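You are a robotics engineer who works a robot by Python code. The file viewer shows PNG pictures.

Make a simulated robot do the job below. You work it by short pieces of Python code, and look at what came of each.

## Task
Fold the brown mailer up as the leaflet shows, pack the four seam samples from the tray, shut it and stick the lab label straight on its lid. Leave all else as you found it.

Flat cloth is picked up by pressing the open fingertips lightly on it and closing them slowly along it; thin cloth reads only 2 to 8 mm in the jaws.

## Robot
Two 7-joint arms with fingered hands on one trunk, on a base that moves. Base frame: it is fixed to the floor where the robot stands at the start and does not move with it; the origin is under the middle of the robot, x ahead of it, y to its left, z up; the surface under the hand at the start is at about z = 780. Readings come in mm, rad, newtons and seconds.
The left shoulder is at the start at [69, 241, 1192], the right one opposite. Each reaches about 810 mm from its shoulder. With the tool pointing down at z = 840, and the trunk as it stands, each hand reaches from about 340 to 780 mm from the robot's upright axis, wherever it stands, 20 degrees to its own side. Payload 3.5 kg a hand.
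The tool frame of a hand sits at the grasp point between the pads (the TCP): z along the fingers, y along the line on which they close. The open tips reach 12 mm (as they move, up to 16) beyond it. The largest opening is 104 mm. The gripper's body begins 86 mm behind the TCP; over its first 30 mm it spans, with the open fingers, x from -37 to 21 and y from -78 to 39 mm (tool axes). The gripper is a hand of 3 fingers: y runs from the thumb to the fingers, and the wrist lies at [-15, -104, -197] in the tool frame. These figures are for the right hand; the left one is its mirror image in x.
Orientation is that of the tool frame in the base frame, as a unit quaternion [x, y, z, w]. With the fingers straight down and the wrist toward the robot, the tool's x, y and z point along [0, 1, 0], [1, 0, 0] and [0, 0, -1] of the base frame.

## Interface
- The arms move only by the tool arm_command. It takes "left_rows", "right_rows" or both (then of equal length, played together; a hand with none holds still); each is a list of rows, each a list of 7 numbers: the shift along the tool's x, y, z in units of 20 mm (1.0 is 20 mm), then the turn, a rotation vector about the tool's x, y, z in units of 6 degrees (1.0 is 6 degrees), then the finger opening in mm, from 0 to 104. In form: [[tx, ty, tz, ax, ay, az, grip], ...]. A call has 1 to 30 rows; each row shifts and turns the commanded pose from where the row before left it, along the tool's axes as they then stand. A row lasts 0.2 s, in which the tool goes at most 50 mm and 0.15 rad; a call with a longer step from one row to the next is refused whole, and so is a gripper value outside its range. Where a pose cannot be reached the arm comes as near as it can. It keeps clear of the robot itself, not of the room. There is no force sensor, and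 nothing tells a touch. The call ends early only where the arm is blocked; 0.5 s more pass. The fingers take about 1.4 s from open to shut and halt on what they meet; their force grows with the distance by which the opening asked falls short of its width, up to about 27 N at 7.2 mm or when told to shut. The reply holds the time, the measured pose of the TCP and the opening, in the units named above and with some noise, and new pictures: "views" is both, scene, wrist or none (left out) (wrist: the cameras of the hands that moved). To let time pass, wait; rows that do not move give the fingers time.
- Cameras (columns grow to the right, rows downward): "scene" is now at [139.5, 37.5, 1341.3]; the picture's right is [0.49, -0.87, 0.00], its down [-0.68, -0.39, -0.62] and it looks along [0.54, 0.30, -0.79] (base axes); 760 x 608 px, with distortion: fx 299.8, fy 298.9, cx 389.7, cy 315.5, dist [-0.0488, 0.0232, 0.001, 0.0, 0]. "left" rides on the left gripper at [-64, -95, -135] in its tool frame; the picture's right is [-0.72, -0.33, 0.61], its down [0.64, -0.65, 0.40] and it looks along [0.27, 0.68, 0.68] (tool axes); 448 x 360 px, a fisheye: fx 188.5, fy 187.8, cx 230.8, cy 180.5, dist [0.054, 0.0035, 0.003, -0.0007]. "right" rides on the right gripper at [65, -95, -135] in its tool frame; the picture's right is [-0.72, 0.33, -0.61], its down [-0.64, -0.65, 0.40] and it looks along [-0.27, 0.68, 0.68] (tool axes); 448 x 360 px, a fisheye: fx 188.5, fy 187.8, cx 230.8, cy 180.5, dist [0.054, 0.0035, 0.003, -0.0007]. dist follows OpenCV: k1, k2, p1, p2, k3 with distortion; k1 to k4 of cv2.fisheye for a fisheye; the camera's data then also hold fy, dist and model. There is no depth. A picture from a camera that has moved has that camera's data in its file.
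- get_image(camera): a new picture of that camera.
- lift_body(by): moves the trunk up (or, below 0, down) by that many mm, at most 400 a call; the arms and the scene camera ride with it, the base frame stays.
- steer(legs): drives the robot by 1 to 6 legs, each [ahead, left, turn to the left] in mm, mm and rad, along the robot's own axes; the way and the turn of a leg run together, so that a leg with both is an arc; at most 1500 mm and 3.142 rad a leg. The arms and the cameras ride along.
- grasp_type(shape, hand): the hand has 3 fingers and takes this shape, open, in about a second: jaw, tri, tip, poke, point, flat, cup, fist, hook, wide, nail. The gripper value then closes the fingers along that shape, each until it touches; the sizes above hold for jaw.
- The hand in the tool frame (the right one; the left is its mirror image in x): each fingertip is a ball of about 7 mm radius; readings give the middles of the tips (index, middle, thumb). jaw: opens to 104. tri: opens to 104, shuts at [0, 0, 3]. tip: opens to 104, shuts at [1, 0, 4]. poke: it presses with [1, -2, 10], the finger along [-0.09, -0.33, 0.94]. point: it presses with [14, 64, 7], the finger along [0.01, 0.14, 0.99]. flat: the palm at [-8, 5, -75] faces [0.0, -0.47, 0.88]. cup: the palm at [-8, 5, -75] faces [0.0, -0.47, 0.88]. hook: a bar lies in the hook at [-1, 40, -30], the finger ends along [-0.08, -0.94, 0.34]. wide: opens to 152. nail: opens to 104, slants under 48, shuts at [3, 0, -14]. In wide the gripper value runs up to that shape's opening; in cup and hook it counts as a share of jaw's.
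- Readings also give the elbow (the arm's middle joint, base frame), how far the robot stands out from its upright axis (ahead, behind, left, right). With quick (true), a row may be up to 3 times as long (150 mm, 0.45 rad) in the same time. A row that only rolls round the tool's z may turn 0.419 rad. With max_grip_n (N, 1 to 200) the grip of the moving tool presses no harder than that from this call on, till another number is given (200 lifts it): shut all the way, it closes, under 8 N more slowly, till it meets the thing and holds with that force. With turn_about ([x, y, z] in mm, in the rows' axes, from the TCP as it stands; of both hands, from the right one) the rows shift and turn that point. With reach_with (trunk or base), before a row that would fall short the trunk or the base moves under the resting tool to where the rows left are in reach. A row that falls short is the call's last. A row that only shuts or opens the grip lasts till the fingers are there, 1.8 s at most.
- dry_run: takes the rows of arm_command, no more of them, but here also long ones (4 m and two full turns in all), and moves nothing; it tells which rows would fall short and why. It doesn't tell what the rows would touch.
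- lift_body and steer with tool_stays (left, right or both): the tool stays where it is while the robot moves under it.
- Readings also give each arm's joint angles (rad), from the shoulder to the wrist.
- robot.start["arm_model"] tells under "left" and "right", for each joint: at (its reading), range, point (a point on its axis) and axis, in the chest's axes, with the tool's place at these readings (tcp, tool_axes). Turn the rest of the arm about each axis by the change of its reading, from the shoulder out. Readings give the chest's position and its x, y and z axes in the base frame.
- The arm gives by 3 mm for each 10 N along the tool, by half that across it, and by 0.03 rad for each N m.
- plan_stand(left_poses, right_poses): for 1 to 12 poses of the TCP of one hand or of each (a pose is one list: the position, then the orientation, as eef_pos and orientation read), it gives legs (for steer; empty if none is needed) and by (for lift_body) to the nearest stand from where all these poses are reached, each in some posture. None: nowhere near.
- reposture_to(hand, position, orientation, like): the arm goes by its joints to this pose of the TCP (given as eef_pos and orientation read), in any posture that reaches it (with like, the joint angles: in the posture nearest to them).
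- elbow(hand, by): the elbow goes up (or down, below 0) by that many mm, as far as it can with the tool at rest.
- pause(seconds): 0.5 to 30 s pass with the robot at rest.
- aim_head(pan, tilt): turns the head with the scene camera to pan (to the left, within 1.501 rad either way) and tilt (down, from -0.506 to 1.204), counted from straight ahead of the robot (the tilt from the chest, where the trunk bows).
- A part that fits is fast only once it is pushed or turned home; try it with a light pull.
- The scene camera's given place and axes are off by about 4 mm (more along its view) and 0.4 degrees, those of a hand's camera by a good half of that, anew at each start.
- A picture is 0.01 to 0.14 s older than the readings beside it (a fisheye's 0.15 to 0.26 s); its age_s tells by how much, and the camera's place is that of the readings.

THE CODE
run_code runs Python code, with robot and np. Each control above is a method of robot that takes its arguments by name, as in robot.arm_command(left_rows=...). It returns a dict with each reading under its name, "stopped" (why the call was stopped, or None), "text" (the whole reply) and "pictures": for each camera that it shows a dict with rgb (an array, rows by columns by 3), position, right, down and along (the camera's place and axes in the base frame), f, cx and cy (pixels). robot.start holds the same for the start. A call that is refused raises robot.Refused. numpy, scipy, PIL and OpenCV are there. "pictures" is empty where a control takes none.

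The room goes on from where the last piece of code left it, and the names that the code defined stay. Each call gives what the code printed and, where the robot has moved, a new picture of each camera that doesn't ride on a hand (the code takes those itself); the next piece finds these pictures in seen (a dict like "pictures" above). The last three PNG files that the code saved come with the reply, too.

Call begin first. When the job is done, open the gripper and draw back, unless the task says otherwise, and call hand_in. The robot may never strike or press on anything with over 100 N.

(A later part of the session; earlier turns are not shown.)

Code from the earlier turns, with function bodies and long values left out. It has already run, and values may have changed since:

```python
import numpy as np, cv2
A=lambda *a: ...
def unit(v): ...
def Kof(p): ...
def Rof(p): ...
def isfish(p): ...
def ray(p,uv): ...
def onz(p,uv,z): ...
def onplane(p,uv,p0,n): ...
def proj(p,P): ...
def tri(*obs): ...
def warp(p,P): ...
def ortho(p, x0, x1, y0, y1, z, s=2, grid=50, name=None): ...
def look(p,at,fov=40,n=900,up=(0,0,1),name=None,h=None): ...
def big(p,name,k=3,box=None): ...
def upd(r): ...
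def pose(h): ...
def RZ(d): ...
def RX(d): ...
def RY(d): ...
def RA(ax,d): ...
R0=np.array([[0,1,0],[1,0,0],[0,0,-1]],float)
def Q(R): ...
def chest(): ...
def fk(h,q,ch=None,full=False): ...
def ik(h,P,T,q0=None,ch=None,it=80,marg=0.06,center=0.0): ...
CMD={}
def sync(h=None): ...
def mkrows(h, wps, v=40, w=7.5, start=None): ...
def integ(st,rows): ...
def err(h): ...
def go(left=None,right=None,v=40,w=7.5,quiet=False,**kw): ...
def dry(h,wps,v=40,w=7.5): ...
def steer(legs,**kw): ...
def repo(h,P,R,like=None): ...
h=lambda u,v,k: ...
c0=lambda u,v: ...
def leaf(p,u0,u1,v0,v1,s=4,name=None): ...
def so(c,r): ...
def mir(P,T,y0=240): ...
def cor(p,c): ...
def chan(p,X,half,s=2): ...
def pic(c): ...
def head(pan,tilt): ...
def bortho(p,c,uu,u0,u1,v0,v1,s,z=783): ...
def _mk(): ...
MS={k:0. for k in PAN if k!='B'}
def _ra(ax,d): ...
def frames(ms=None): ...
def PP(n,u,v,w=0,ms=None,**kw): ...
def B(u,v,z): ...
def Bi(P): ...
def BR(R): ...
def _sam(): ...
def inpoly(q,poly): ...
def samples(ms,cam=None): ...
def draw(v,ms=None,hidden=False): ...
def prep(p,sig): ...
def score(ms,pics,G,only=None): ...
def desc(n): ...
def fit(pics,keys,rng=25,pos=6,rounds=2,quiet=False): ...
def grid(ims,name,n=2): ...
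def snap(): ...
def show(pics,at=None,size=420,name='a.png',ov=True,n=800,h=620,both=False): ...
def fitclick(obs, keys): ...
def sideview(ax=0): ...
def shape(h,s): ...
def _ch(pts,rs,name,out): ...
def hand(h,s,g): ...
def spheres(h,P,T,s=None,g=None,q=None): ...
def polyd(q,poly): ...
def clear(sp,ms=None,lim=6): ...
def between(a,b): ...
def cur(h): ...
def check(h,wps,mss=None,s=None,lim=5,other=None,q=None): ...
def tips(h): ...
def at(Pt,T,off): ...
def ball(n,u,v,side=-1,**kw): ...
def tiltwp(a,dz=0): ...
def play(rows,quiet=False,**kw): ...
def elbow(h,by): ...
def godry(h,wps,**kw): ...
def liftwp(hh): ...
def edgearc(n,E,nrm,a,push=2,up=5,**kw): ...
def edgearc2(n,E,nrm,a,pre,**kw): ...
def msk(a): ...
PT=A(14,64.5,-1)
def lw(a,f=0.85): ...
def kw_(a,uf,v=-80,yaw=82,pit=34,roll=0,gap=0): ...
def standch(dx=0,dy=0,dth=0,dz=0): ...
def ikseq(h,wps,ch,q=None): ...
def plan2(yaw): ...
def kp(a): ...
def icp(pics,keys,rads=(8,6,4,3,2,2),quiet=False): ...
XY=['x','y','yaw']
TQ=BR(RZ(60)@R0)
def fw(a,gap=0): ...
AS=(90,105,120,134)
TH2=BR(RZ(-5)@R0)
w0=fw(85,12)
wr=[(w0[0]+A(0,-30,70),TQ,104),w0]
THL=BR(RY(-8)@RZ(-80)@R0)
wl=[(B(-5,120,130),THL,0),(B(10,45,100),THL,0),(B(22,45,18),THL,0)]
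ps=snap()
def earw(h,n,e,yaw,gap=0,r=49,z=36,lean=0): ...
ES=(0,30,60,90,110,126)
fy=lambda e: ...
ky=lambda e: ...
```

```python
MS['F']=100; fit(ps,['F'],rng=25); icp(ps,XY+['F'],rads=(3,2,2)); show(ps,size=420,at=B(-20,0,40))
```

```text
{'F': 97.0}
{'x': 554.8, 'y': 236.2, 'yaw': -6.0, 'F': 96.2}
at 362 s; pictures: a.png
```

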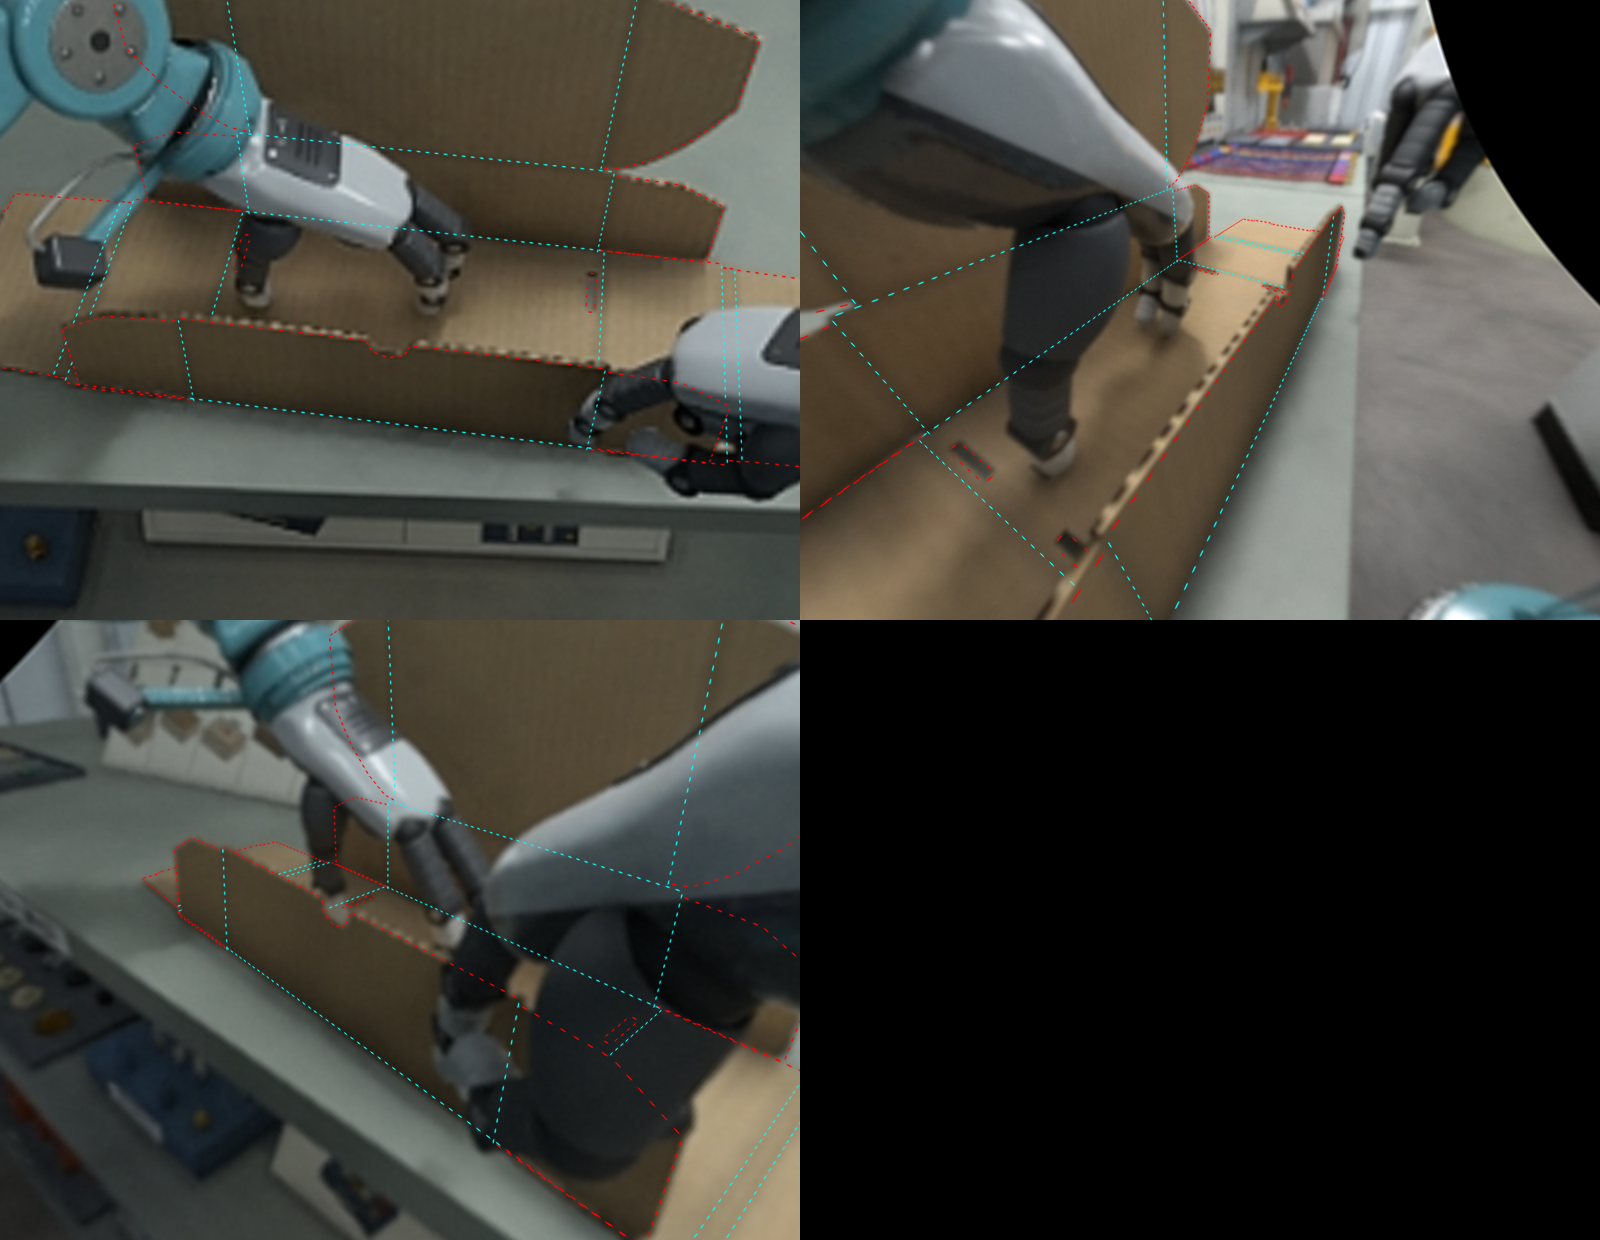

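```python
TQ2=BR(RY(5)@RZ(88)@R0)
def fwi(a,gap=0): return (at(PP('F',-120,-65,8.8+gap,F=a),TQ2,PT),TQ2,104)
w0=fwi(97,10); wr=[(CMD['right'][0]+A(0,0,50),None,104),(w0[0]+A(0,0,45),TQ2,104),w0]
check('right',wr+[fwi(a) for a in(90,75,60,45)],[{}]*3+[{'F':a} for a in(90,75,60,45)],lim=8)
```

```text
0  {} (108.7, 'itip', 'palm')
1  {} (60.2, 'itip', 'index')
2  {'ttip-F': 6.2} (53.7, 'itip', 'index')
3  {'ttip-F': 2.7, 'itip-F': -0.1, 'index-F': 0.6, 'ttip-FR': 4.9, 'thumb-FR': 5.7} (65.2, 'itip', 'index')
4  {'ttip-F': 6.7, 'itip-F': -0.3, 'index-F': 3.2} (75.9, 'itip', 'index')
5  {'itip-F': -0.6, 'index-F': 5.5} (87.2, 'index', 'index')
6  {'itip-F': -0.8, 'index-F': 7.4} (97.4, 'index', 'index')
at 362 s; pictures: none, as the robot has not moved
```

```python
def unbend(to):
    godry('right',[fwi(a)+(1,) for a in np.linspace(96,to,9)]+[fwi(a)+(1,) for a in np.linspace(to,102,5)])
    ps=snap(); MS['F']=90; fit(ps,['F'],rng=14); icp(ps,XY+['F'],rads=(3,2,2)); return ps
godry('right',wr); ps=unbend(60); show(ps,size=420,at=B(-20,0,40))
```

```text
right [ -29.89 -128.11   50.3 ] err [0.57 1.79 0.31] [ 0.15 -0.2  -0.2 ] g 0.0
right [ -36.1  -129.36   51.1 ] err [-0.27  0.62  1.41] [ 0.15 -0.2  -0.2 ] g 0.0
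{'F': 78.8}
{'x': 554.3, 'y': 236.1, 'yaw': -6.0, 'F': 79.8}
at 369 s; pictures: scene, a.png
```

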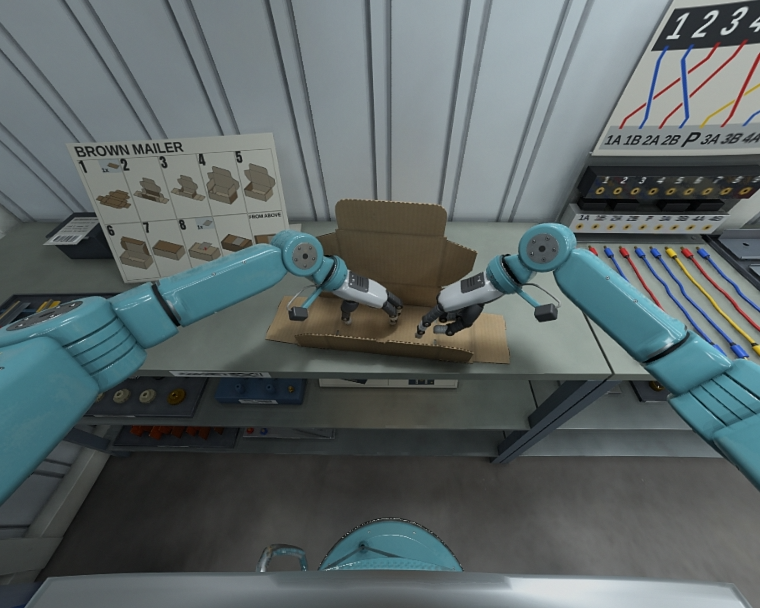

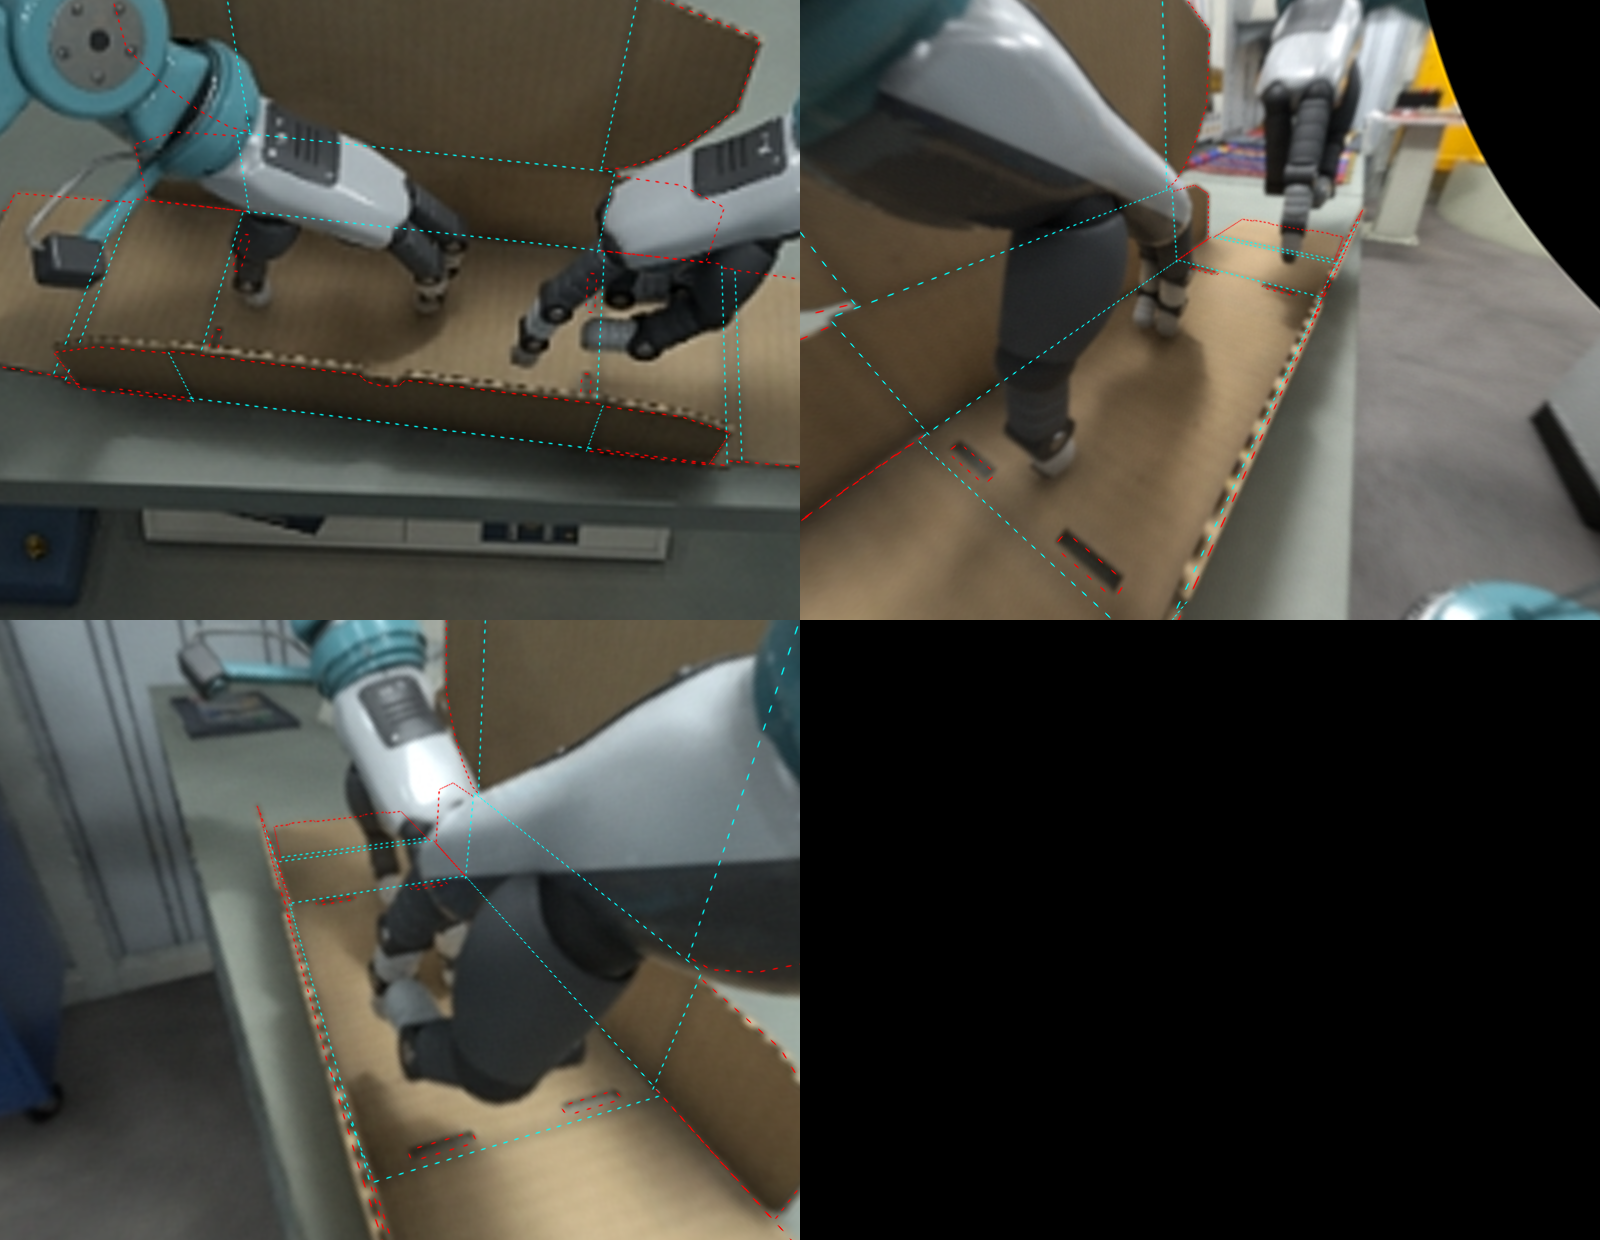

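```python
def fw(a,gap=0): return (at(PP('F',-120,-45,-8.8-gap,F=a),TQ,PT),TQ,104)
w0=fw(80,10); godry('right',[(CMD['right'][0]+A(0,0,45),None,104),(w0[0]+A(0,0,50),TQ,104),w0])
def bend(to):
    godry('right',[fw(a)+(1,) for a in np.linspace(80,to,9)]+[fw(a)+(1,) for a in np.linspace(to,74,5)])
    ps=snap(); MS['F']=87; fit(ps,['F'],rng=12); icp(ps,XY+['F'],rads=(3,2,2)); return ps
ps=bend(112); show(ps,size=420,at=B(-20,0,40))
```

```text
right [-117.13 -107.25   50.3 ] err [-0.34 -0.02  0.67] [ 0.14 -0.29 -0.08] g 0.0
right [-112.2  -106.33   49.6 ] err [0.04 0.87 0.38] [ 0.14 -0.29  0.02] g 96.2
{'F': 92.9}
{'x': 554.9, 'y': 235.7, 'yaw': -5.8, 'F': 91.9}
at 374 s; pictures: scene, a.png
```

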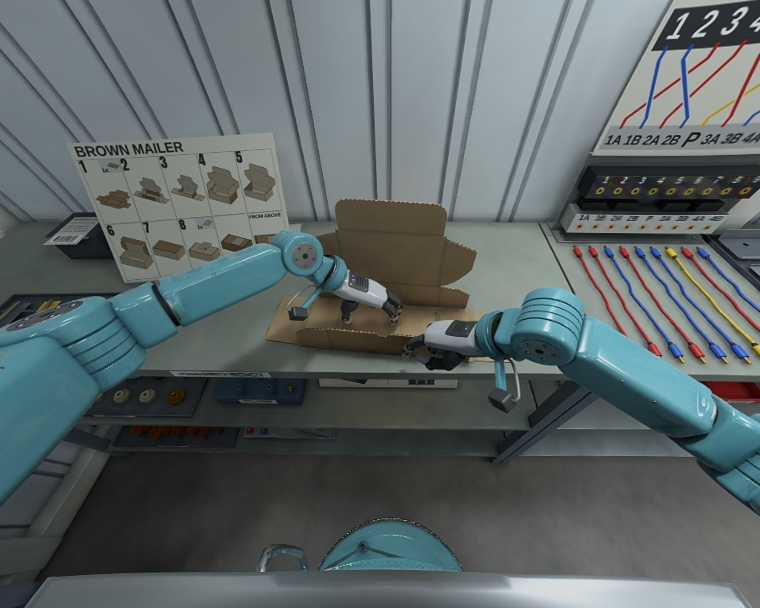

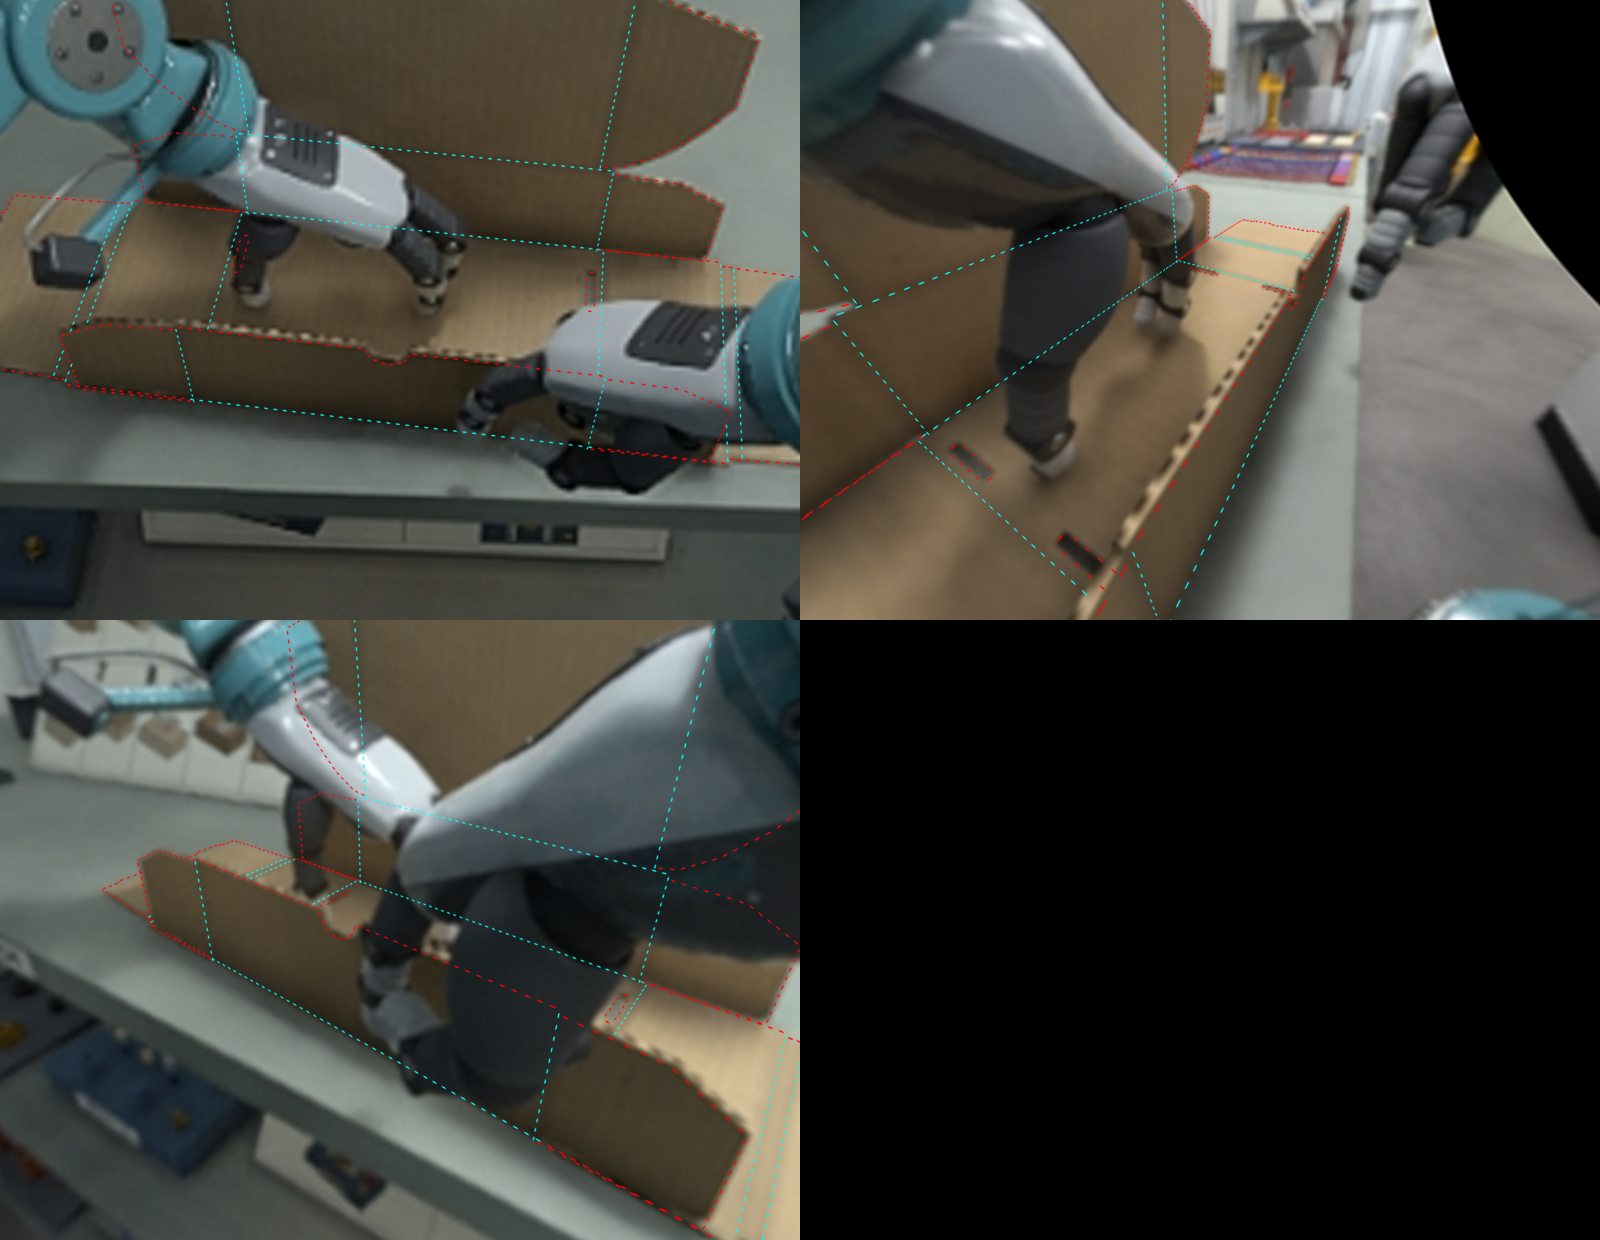

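```python
w0=fwi(93,10); godry('right',[(CMD['right'][0]+A(0,0,45),None,104),(w0[0]+A(0,0,45),TQ2,104),w0])
ps=unbend(68.5)
```

```text
right [ -33.22 -128.77   52.7 ] err [0.96 1.13 1.08] [ 0.37 -0.21 -0.33] g 96.2
right [ -35.87 -130.34   50.4 ] err [ 0.07 -0.37  0.71] [ 0.39 -0.1  -0.1 ] g 96.2
{'F': 78.4}
{'x': 555.1, 'y': 235.3, 'yaw': -5.9, 'F': 78.6}
at 380 s; pictures: scene
```

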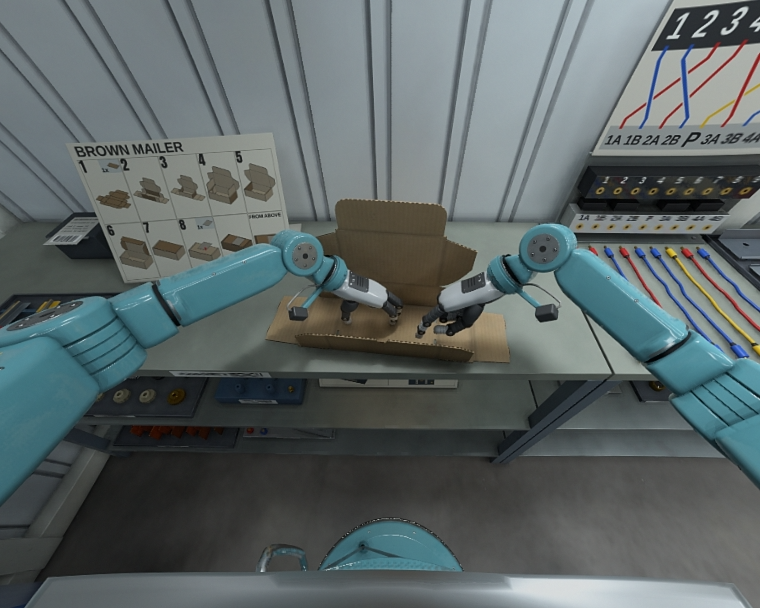

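```python
w0=fw(78,8); godry('right',[(CMD['right'][0]+A(0,0,45),None,104),(w0[0]+A(0,0,50),TQ,104),w0])
ps=bend(90)
```

```text
right [-118.61 -105.58   48.5 ] err [-1.7   1.72 -0.55] [ 0.25 -0.33 -0.23] g 96.2
right [-111.98 -105.51   49.8 ] err [0.54 1.57 0.58] [ 0.25 -0.33 -0.23] g 96.2
{'F': 88.4}
{'x': 554.9, 'y': 236.1, 'yaw': -5.8, 'F': 88.2}
at 386 s; pictures: scene
```

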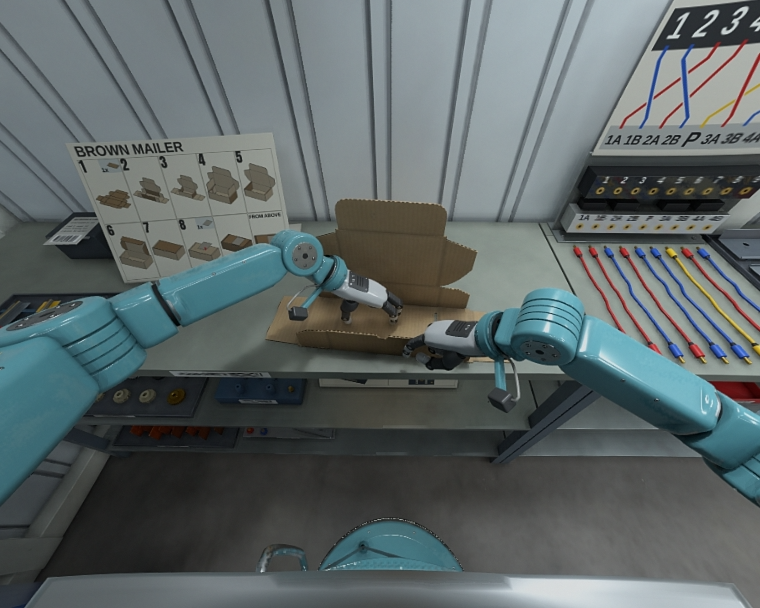

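```python
ky=lambda e:np.interp(e,[0,40,126],[92,85,60])
w0=earw('right','KR',0,ky(0),gap=10)
wr=[(CMD['right'][0]+BR(np.eye(3))@A(0,-170,30),None,104),(w0[0]+BR(np.eye(3))@A(0,-45,15),w0[1],104),w0]
check('right',wr,lim=10)
godry('right',wr)
godry('right',[earw('right','KR',e,ky(e))+(1,) for e in range(0,126,5)])
ps=snap(); MS['KR']=122; fit(ps,['KR'],rng=20); icp(ps,XY+['KR','K','D'],rads=(3,2,2)); show(ps,size=360,at=B(0,-60,40))
```

```text
0  {} (209.9, 'itip', 'middle')
1  {} (174.9, 'itip', 'middle')
2  {'itip-KR': 9.7, 'index-KR': 9.7} (134.5, 'itip', 'middle')
right [ 103.49 -216.93   37.  ] err [0.83 0.46 0.66] [ 0.    0.11 -0.16] g 96.2
right [   5.22 -152.51   41.2 ] err [ 1.91 -6.18  3.66] [ 0.4  -0.25 -0.8 ] g 96.2
{'KR': 128.4}
{'x': 554.7, 'y': 236.0, 'yaw': -5.5, 'KR': 130.7, 'K': 91.0, 'D': -0.3}
at 396 s; pictures: scene, a.png
```

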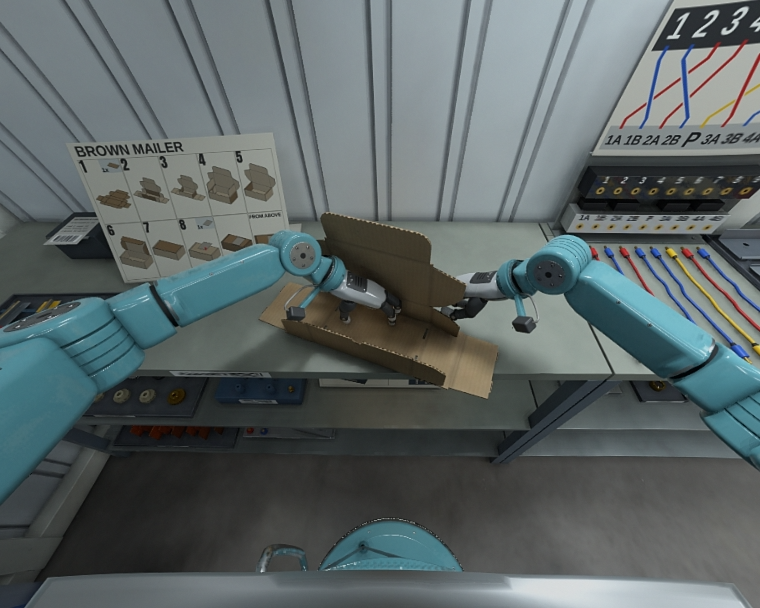

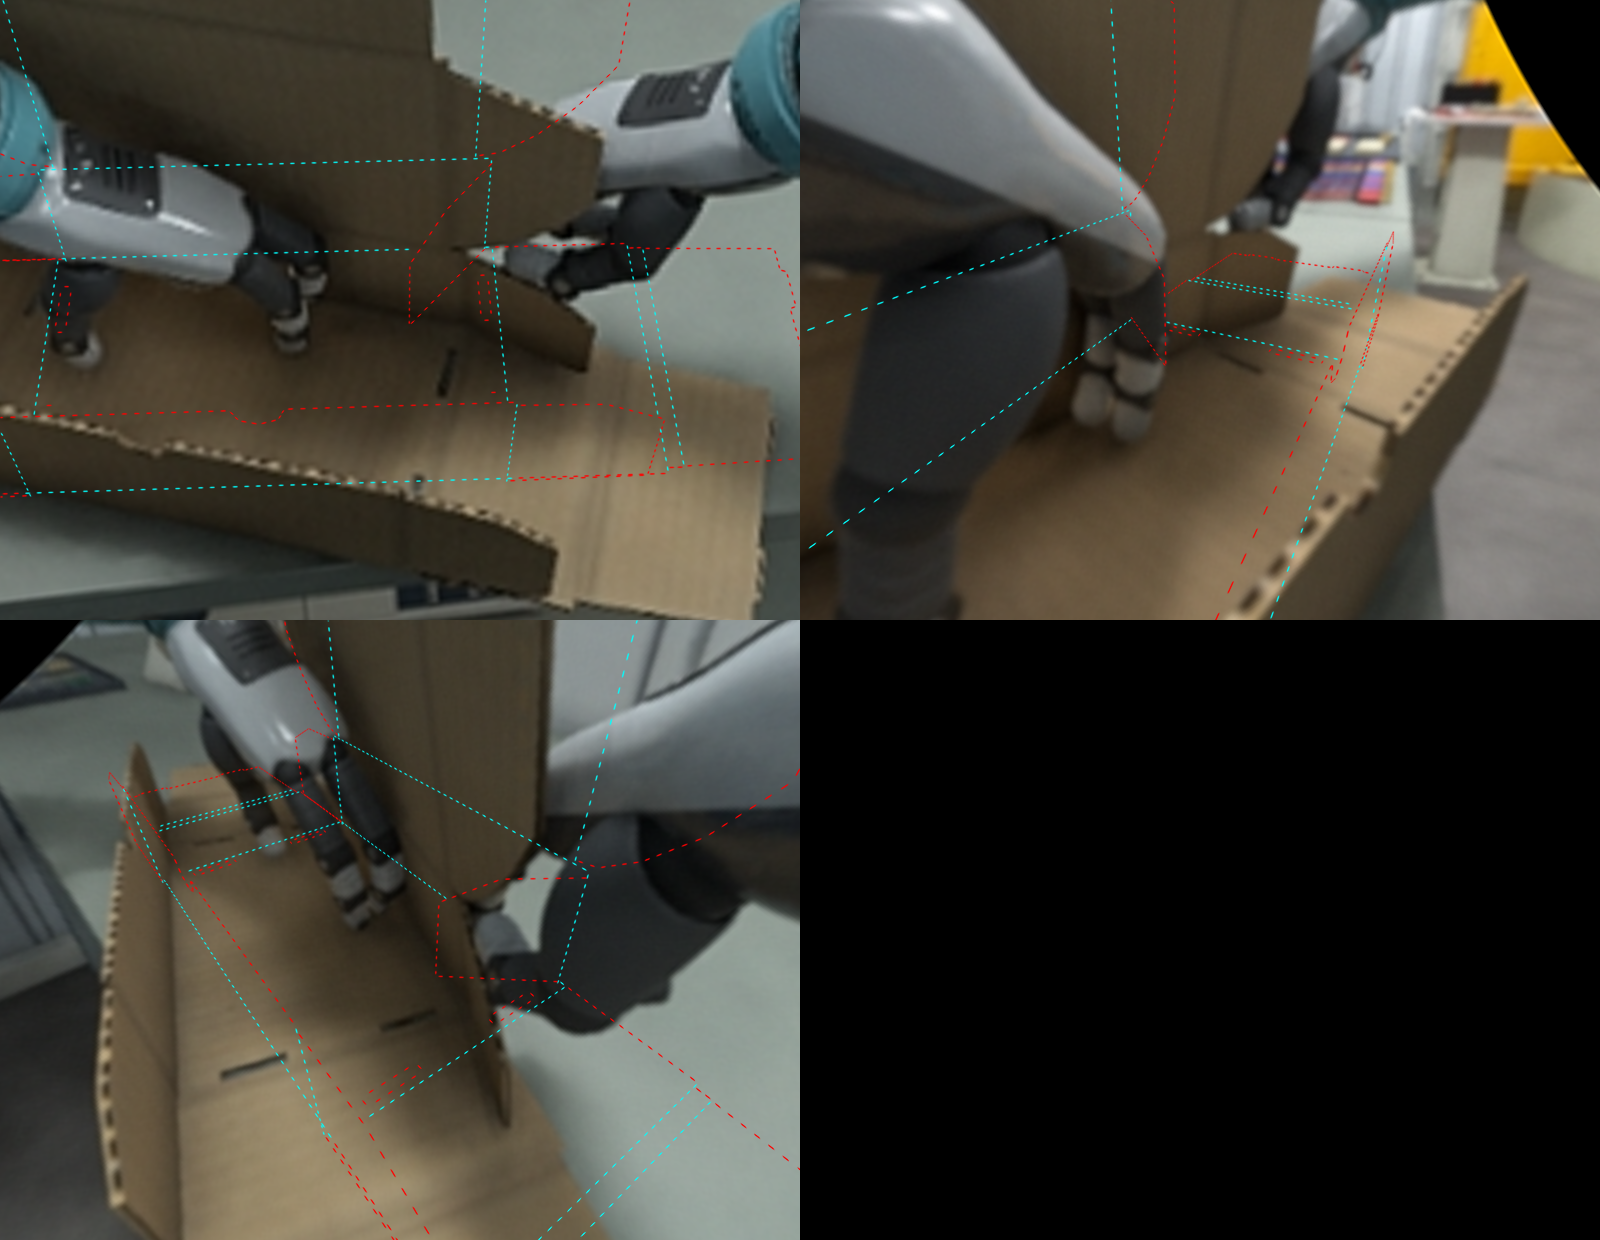

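```python
P,T=CMD['right']; go(right=[(P+A(12,-20,0),T),(P+A(20,-110,10),T)],v=15)
ps=snap(); MS.update(KR=10,K=90,D=2,yaw=-19,x=535,y=250)
fit(ps,['yaw','x','y'],pos=14); icp(ps,XY+['KR','K','D','F','WR']); show(ps,size=480,at=B(0,-30,40))
```

```text
right [  32.72 -254.55   50.4 ] err [ 0.51 -0.48  2.86] [ 0.26 -0.32 -0.08] g 0.1
{'yaw': -21.1, 'x': 535.7, 'y': 251.0}
{'x': 539.3, 'y': 260.7, 'yaw': -20.8, 'KR': 0.5, 'K': 95.9, 'D': -1.1, 'F': 88.0, 'WR': 0.5}
at 399 s; pictures: scene, a.png
```

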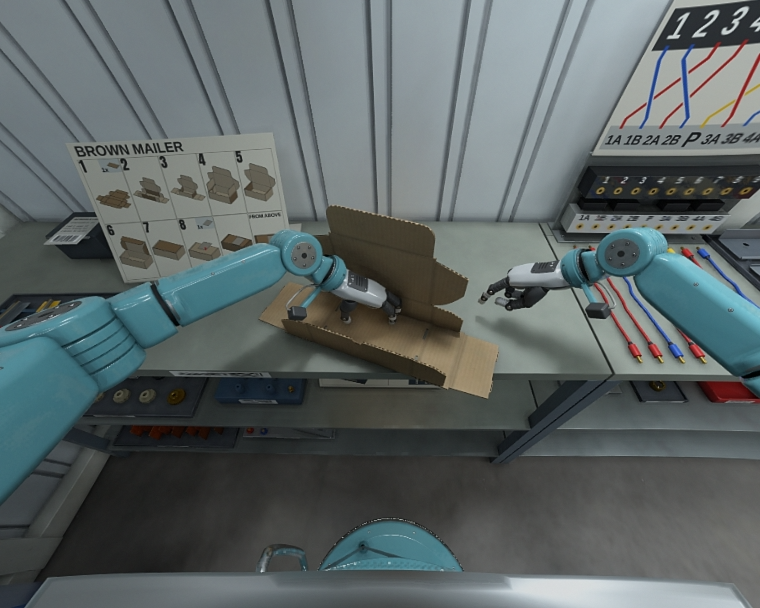

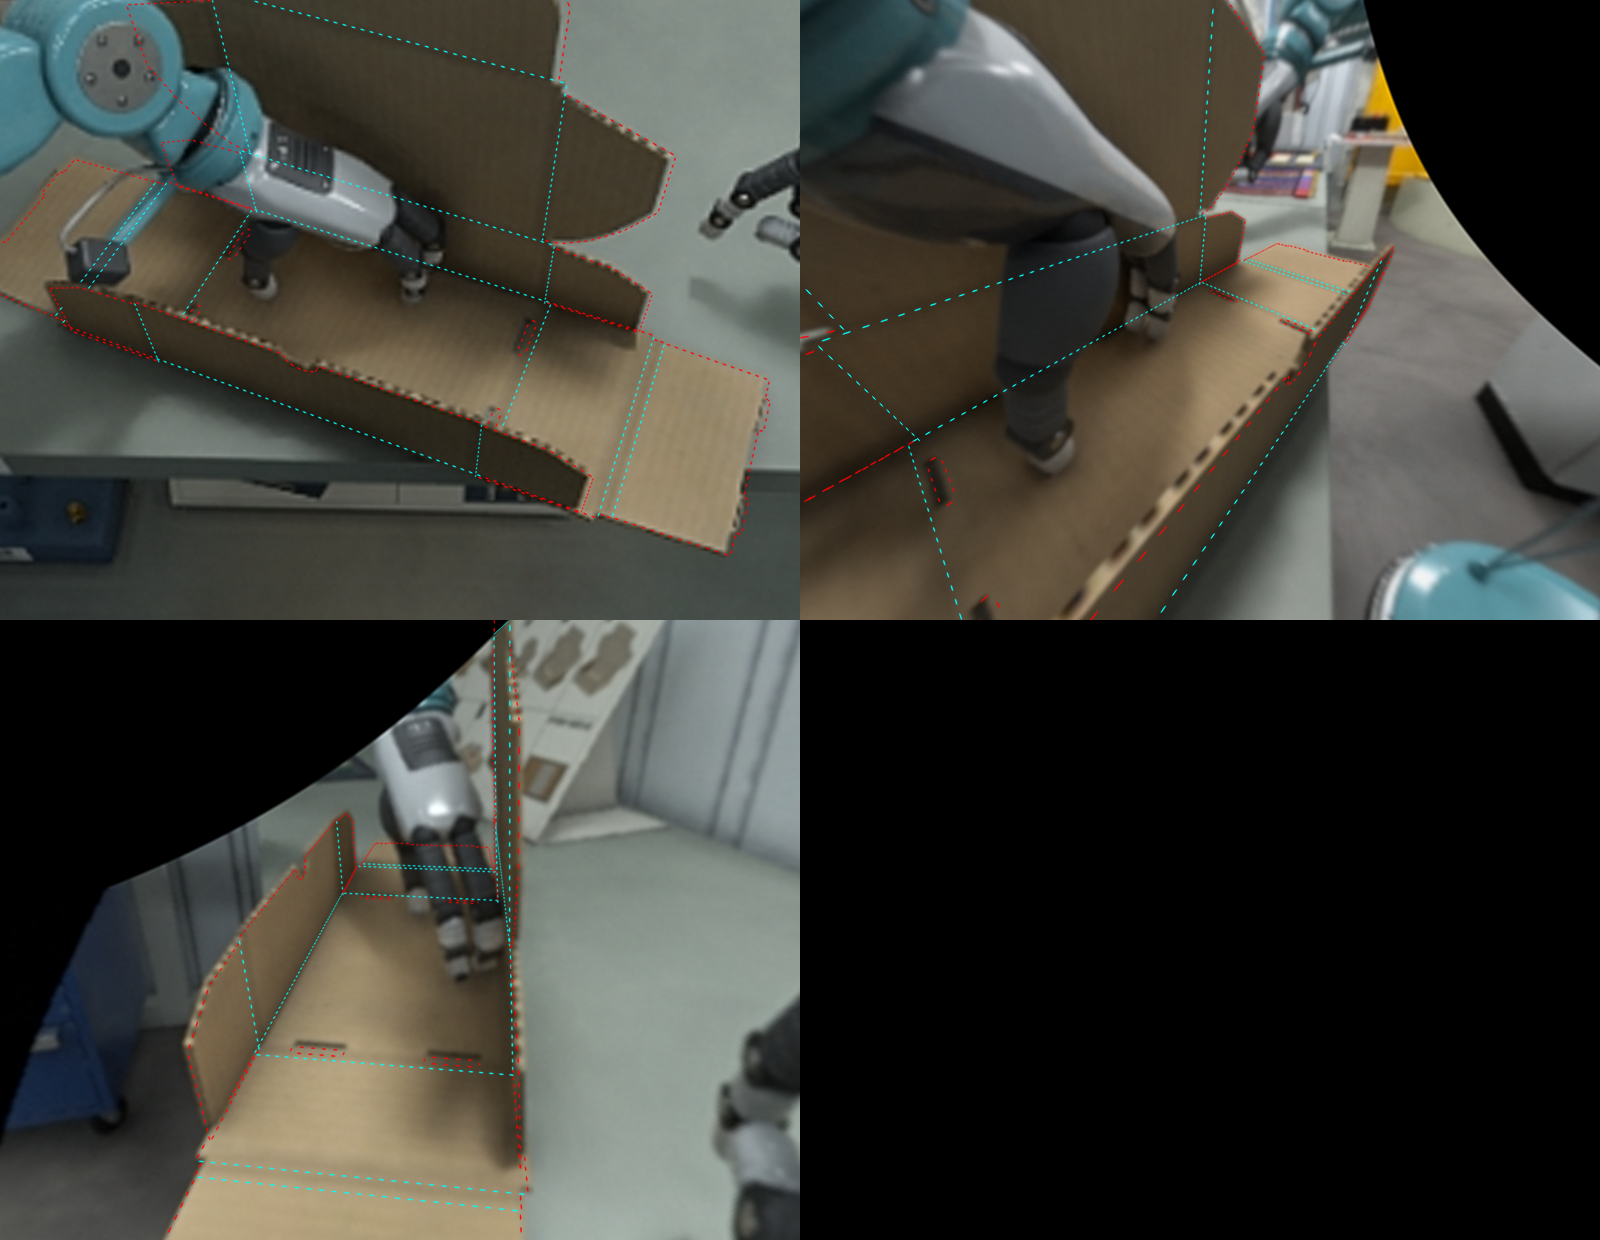

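```python
MS['KR']=12; icp(ps,XY+['KR','K','D'],rads=(3,2,2))
P,T=CMD['left']
go(left=[(P+BR(np.eye(3))@A(-6,0,8),T),(P+BR(np.eye(3))@A(-25,0,85),T)])
THB=BR(R0)
wl=[(B(-15,-10,100),THB,80),(B(-8,-15,45),THB,80),(B(-6,-15,20),THB,80),(B(3,-15,18),THB,80)]
check('left',wl,[{}]*3+[{'K':87}],lim=10); print(dry('left',wl))
```

```text
{'x': 540.2, 'y': 263.0, 'yaw': -20.9, 'KR': 10.0, 'K': 95.1, 'D': 0.9}
left [-4.34 16.78 95.3 ] err [-0.32 -1.07 -0.2 ] [-0.02 -0.13  0.02] g 81.1
0  {'middle-D': 0.9, 'mtip-D': 7.1} (187.2, 'itip', 'index')
1  {'ttip-F': 0.3, 'thumb-F': 0.3, 'middle-K': 3.4, 'mtip-K': 5.7, 'middle-D': -0.4, 'mtip-D': 8.7} (173.8, 'index', 'itip')
2  {'ttip-B': 7.1, 'itip-B': 6.1, 'mtip-B': 5.9, 'ttip-F': 1.5, 'thumb-F': 1.5, 'middle-K': 0.1, 'mtip-K': 6.0, 'middle-D': 2.7, 'itip-table': 9.3, 'mtip-table': 9.1} (172.1, 'index', 'itip')
3  {'ttip-B': 5.1, 'itip-B': 4.1, 'mtip-B': 3.9, 'mtip-K': 1.4, 'middle-K': -0.6, 'itip-K': 7.9, 'index-K': 7.9, 'middle-D': 4.7, 'ttip-table': 8.3, 'itip-table': 7.3, 'mtip-table': 7.1} (168.2, 'index', 'itip')
every row is in reach
left fingertips at the last pose, as now bent (base frame): [[580.0, 226.0, 793.0], [586.0, 242.0, 793.0], [494.0, 265.0, 794.0]]
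at 400 s; pictures: scene
```

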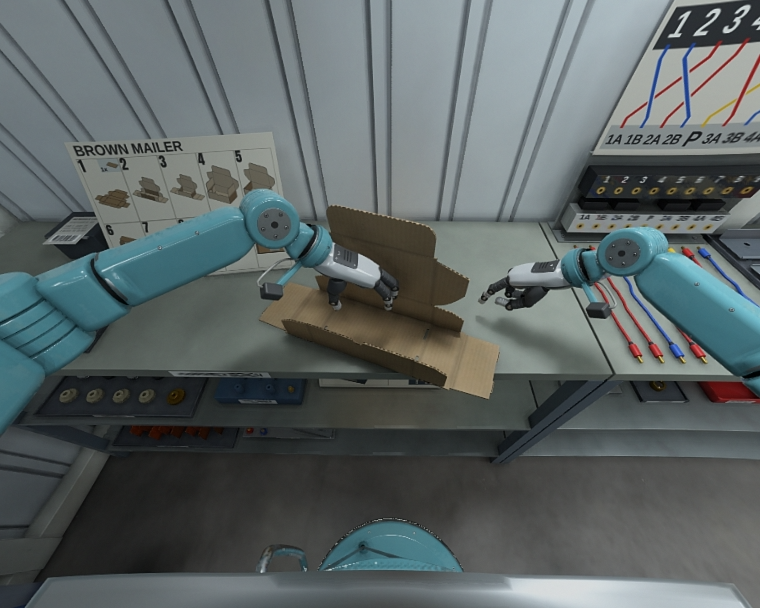

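```python
wl=[(B(-22,0,110),THB,66),(B(-14,-15,85),THB,66),(B(-9,-15,45),THB,66),(B(-8,-15,20),THB,66)]
check('left',wl,lim=5)
go(left=(None,None,66)); godry('left',wl); go(left=[(B(-8,-15,10.5),THB,66,2),(B(5,-15,10.5),THB,66,4),(B(5,-15,8.5),THB,66,1)]); print(Bi(tips('left')))
ps=snap(); MS['K']=88; fit(ps,['K'],rng=10); icp(ps,XY+['KR','K','D'],rads=(4,3,2,2)); show(ps,size=420,at=B(0,-30,40))
```

```text
0  {} (204.3, 'itip', 'index')
1  {'middle-D': 4.0} (182.9, 'index', 'index')
2  {'ttip-F': 2.7, 'thumb-F': 2.7, 'middle-D': 3.2} (175.6, 'index', 'itip')
3  {'ttip-F': 2.9, 'thumb-F': 2.9, 'middle-K': 4.7} (173.1, 'index', 'itip')
left [-4.14 16.54 95.  ] err [-0.22 -1.37 -0.5 ] [-0.02 -0.13  0.02] g 66.6
left [ -7.79 -14.07  19.4 ] err [ 0.53  0.8  -0.6 ] [ 0.22 -0.12 -0.18] g 68.6
left [  5.66 -14.83  14.  ] err [ 0.68 -0.08  5.5 ] [-0.03 -0.16 -0.18] g 62.7
[[ 42.76 -20.94  10.  ]
 [ 43.01  -4.04  11.31]
 [-35.72 -14.6    9.88]]
{'K': 83.5}
{'x': 540.2, 'y': 261.9, 'yaw': -20.8, 'KR': 2.2, 'K': 82.8, 'D': 3.2}
at 406 s; pictures: scene, a.png
```

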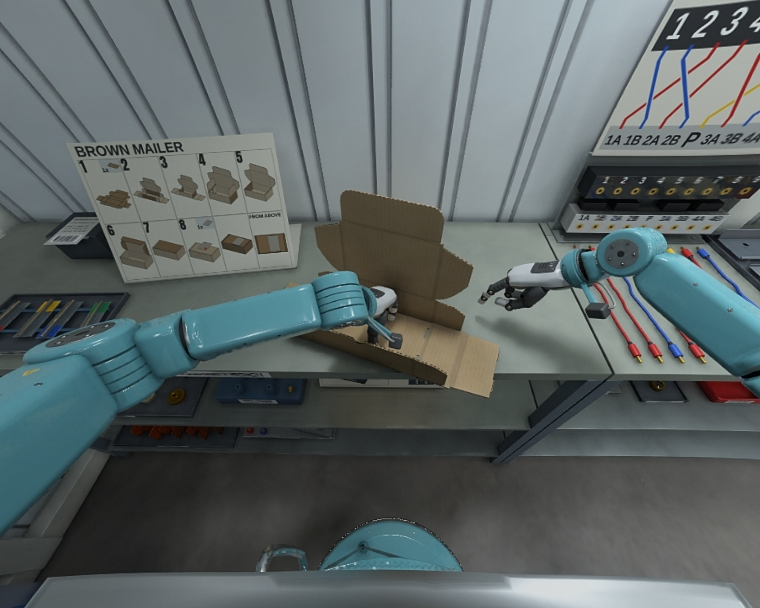

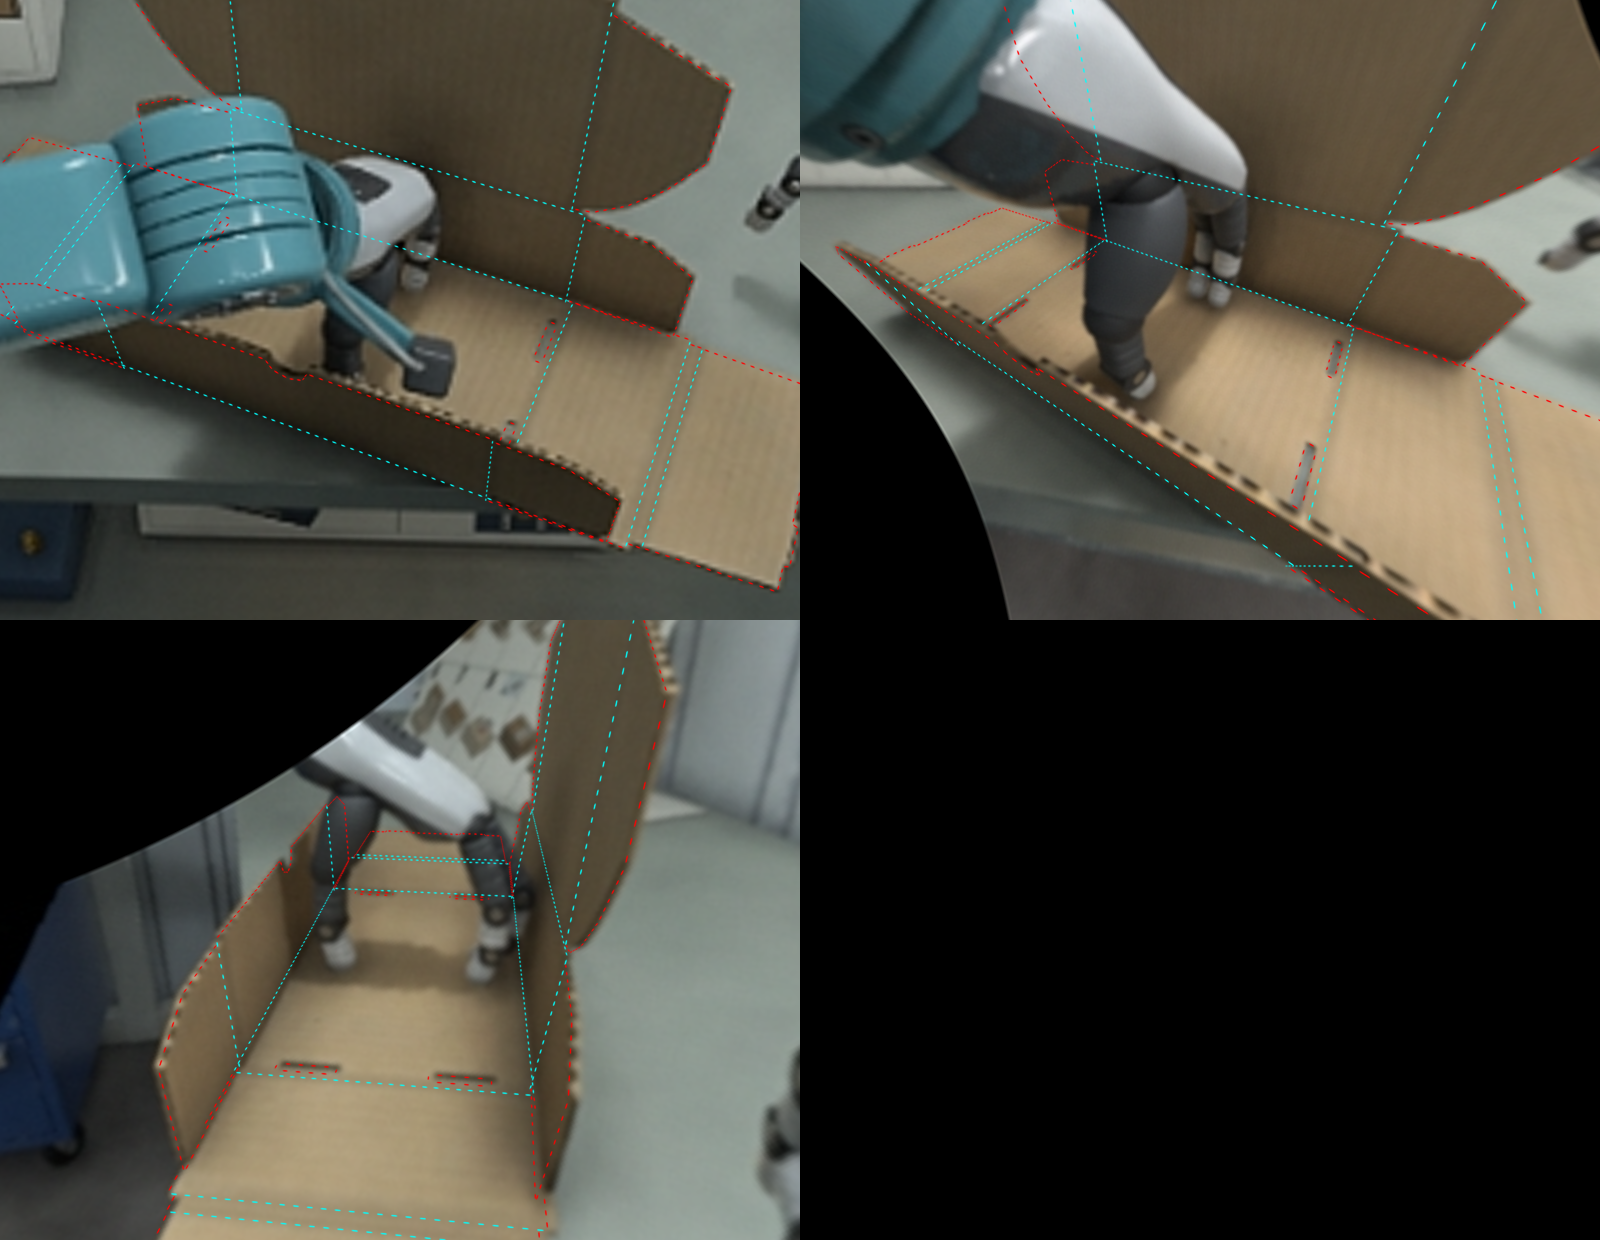

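```python
ez=lambda e:np.interp(e,[0,60,110],[20,22,30])
def kr(e,gap=0): return earw('right','KR',e,ky(e),gap=gap,z=ez(e))
w0=kr(2,10)
wr=[(w0[0]+BR(np.eye(3))@A(0,-45,15),w0[1],104),w0]
ES=(30,60,90,110,125)
check('right',wr+[kr(e) for e in ES],[{}]*2+[{'KR':e} for e in ES],lim=6)
godry('right',wr)
godry('right',[kr(e)+(1,) for e in range(0,46,5)])
ps=snap(); MS['KR']=40; fit(ps,['KR'],rng=30); icp(ps,XY+['KR','K','D'],rads=(5,3,2,2)); show(ps,size=360,at=B(0,-60,40))
```

```text
0  {} (165.9, 'itip', 'index')
1  {} (123.8, 'itip', 'index')
2  {'itip-KR': -0.6, 'index-KR': -0.6} (115.7, 'itip', 'index')
3  {'itip-KR': -0.3, 'index-KR': 0.3} (102.0, 'itip', 'index')
4  {'itip-KR': -0.5, 'index-KR': 1.2} (81.2, 'itip', 'index')
5  {'itip-KR': -0.5, 'index-KR': 1.7} (64.4, 'index', 'index')
6  {'itip-KR': -0.6, 'index-KR': 2.0} (51.7, 'itip', 'index')
right [ 102.72 -215.84   21.  ] err [1.22 2.05 2.53] [-0.04 -0.23  0.13] g 0.1
right [  49.18 -209.21   25.9 ] err [1.61 1.34 0.31] [ 0.06 -0.25 -0.31] g 0.1
{'KR': 46.0}
{'x': 540.2, 'y': 262.1, 'yaw': -20.8, 'KR': 45.2, 'K': 83.3, 'D': 2.0}
at 411 s; pictures: scene, a.png
```

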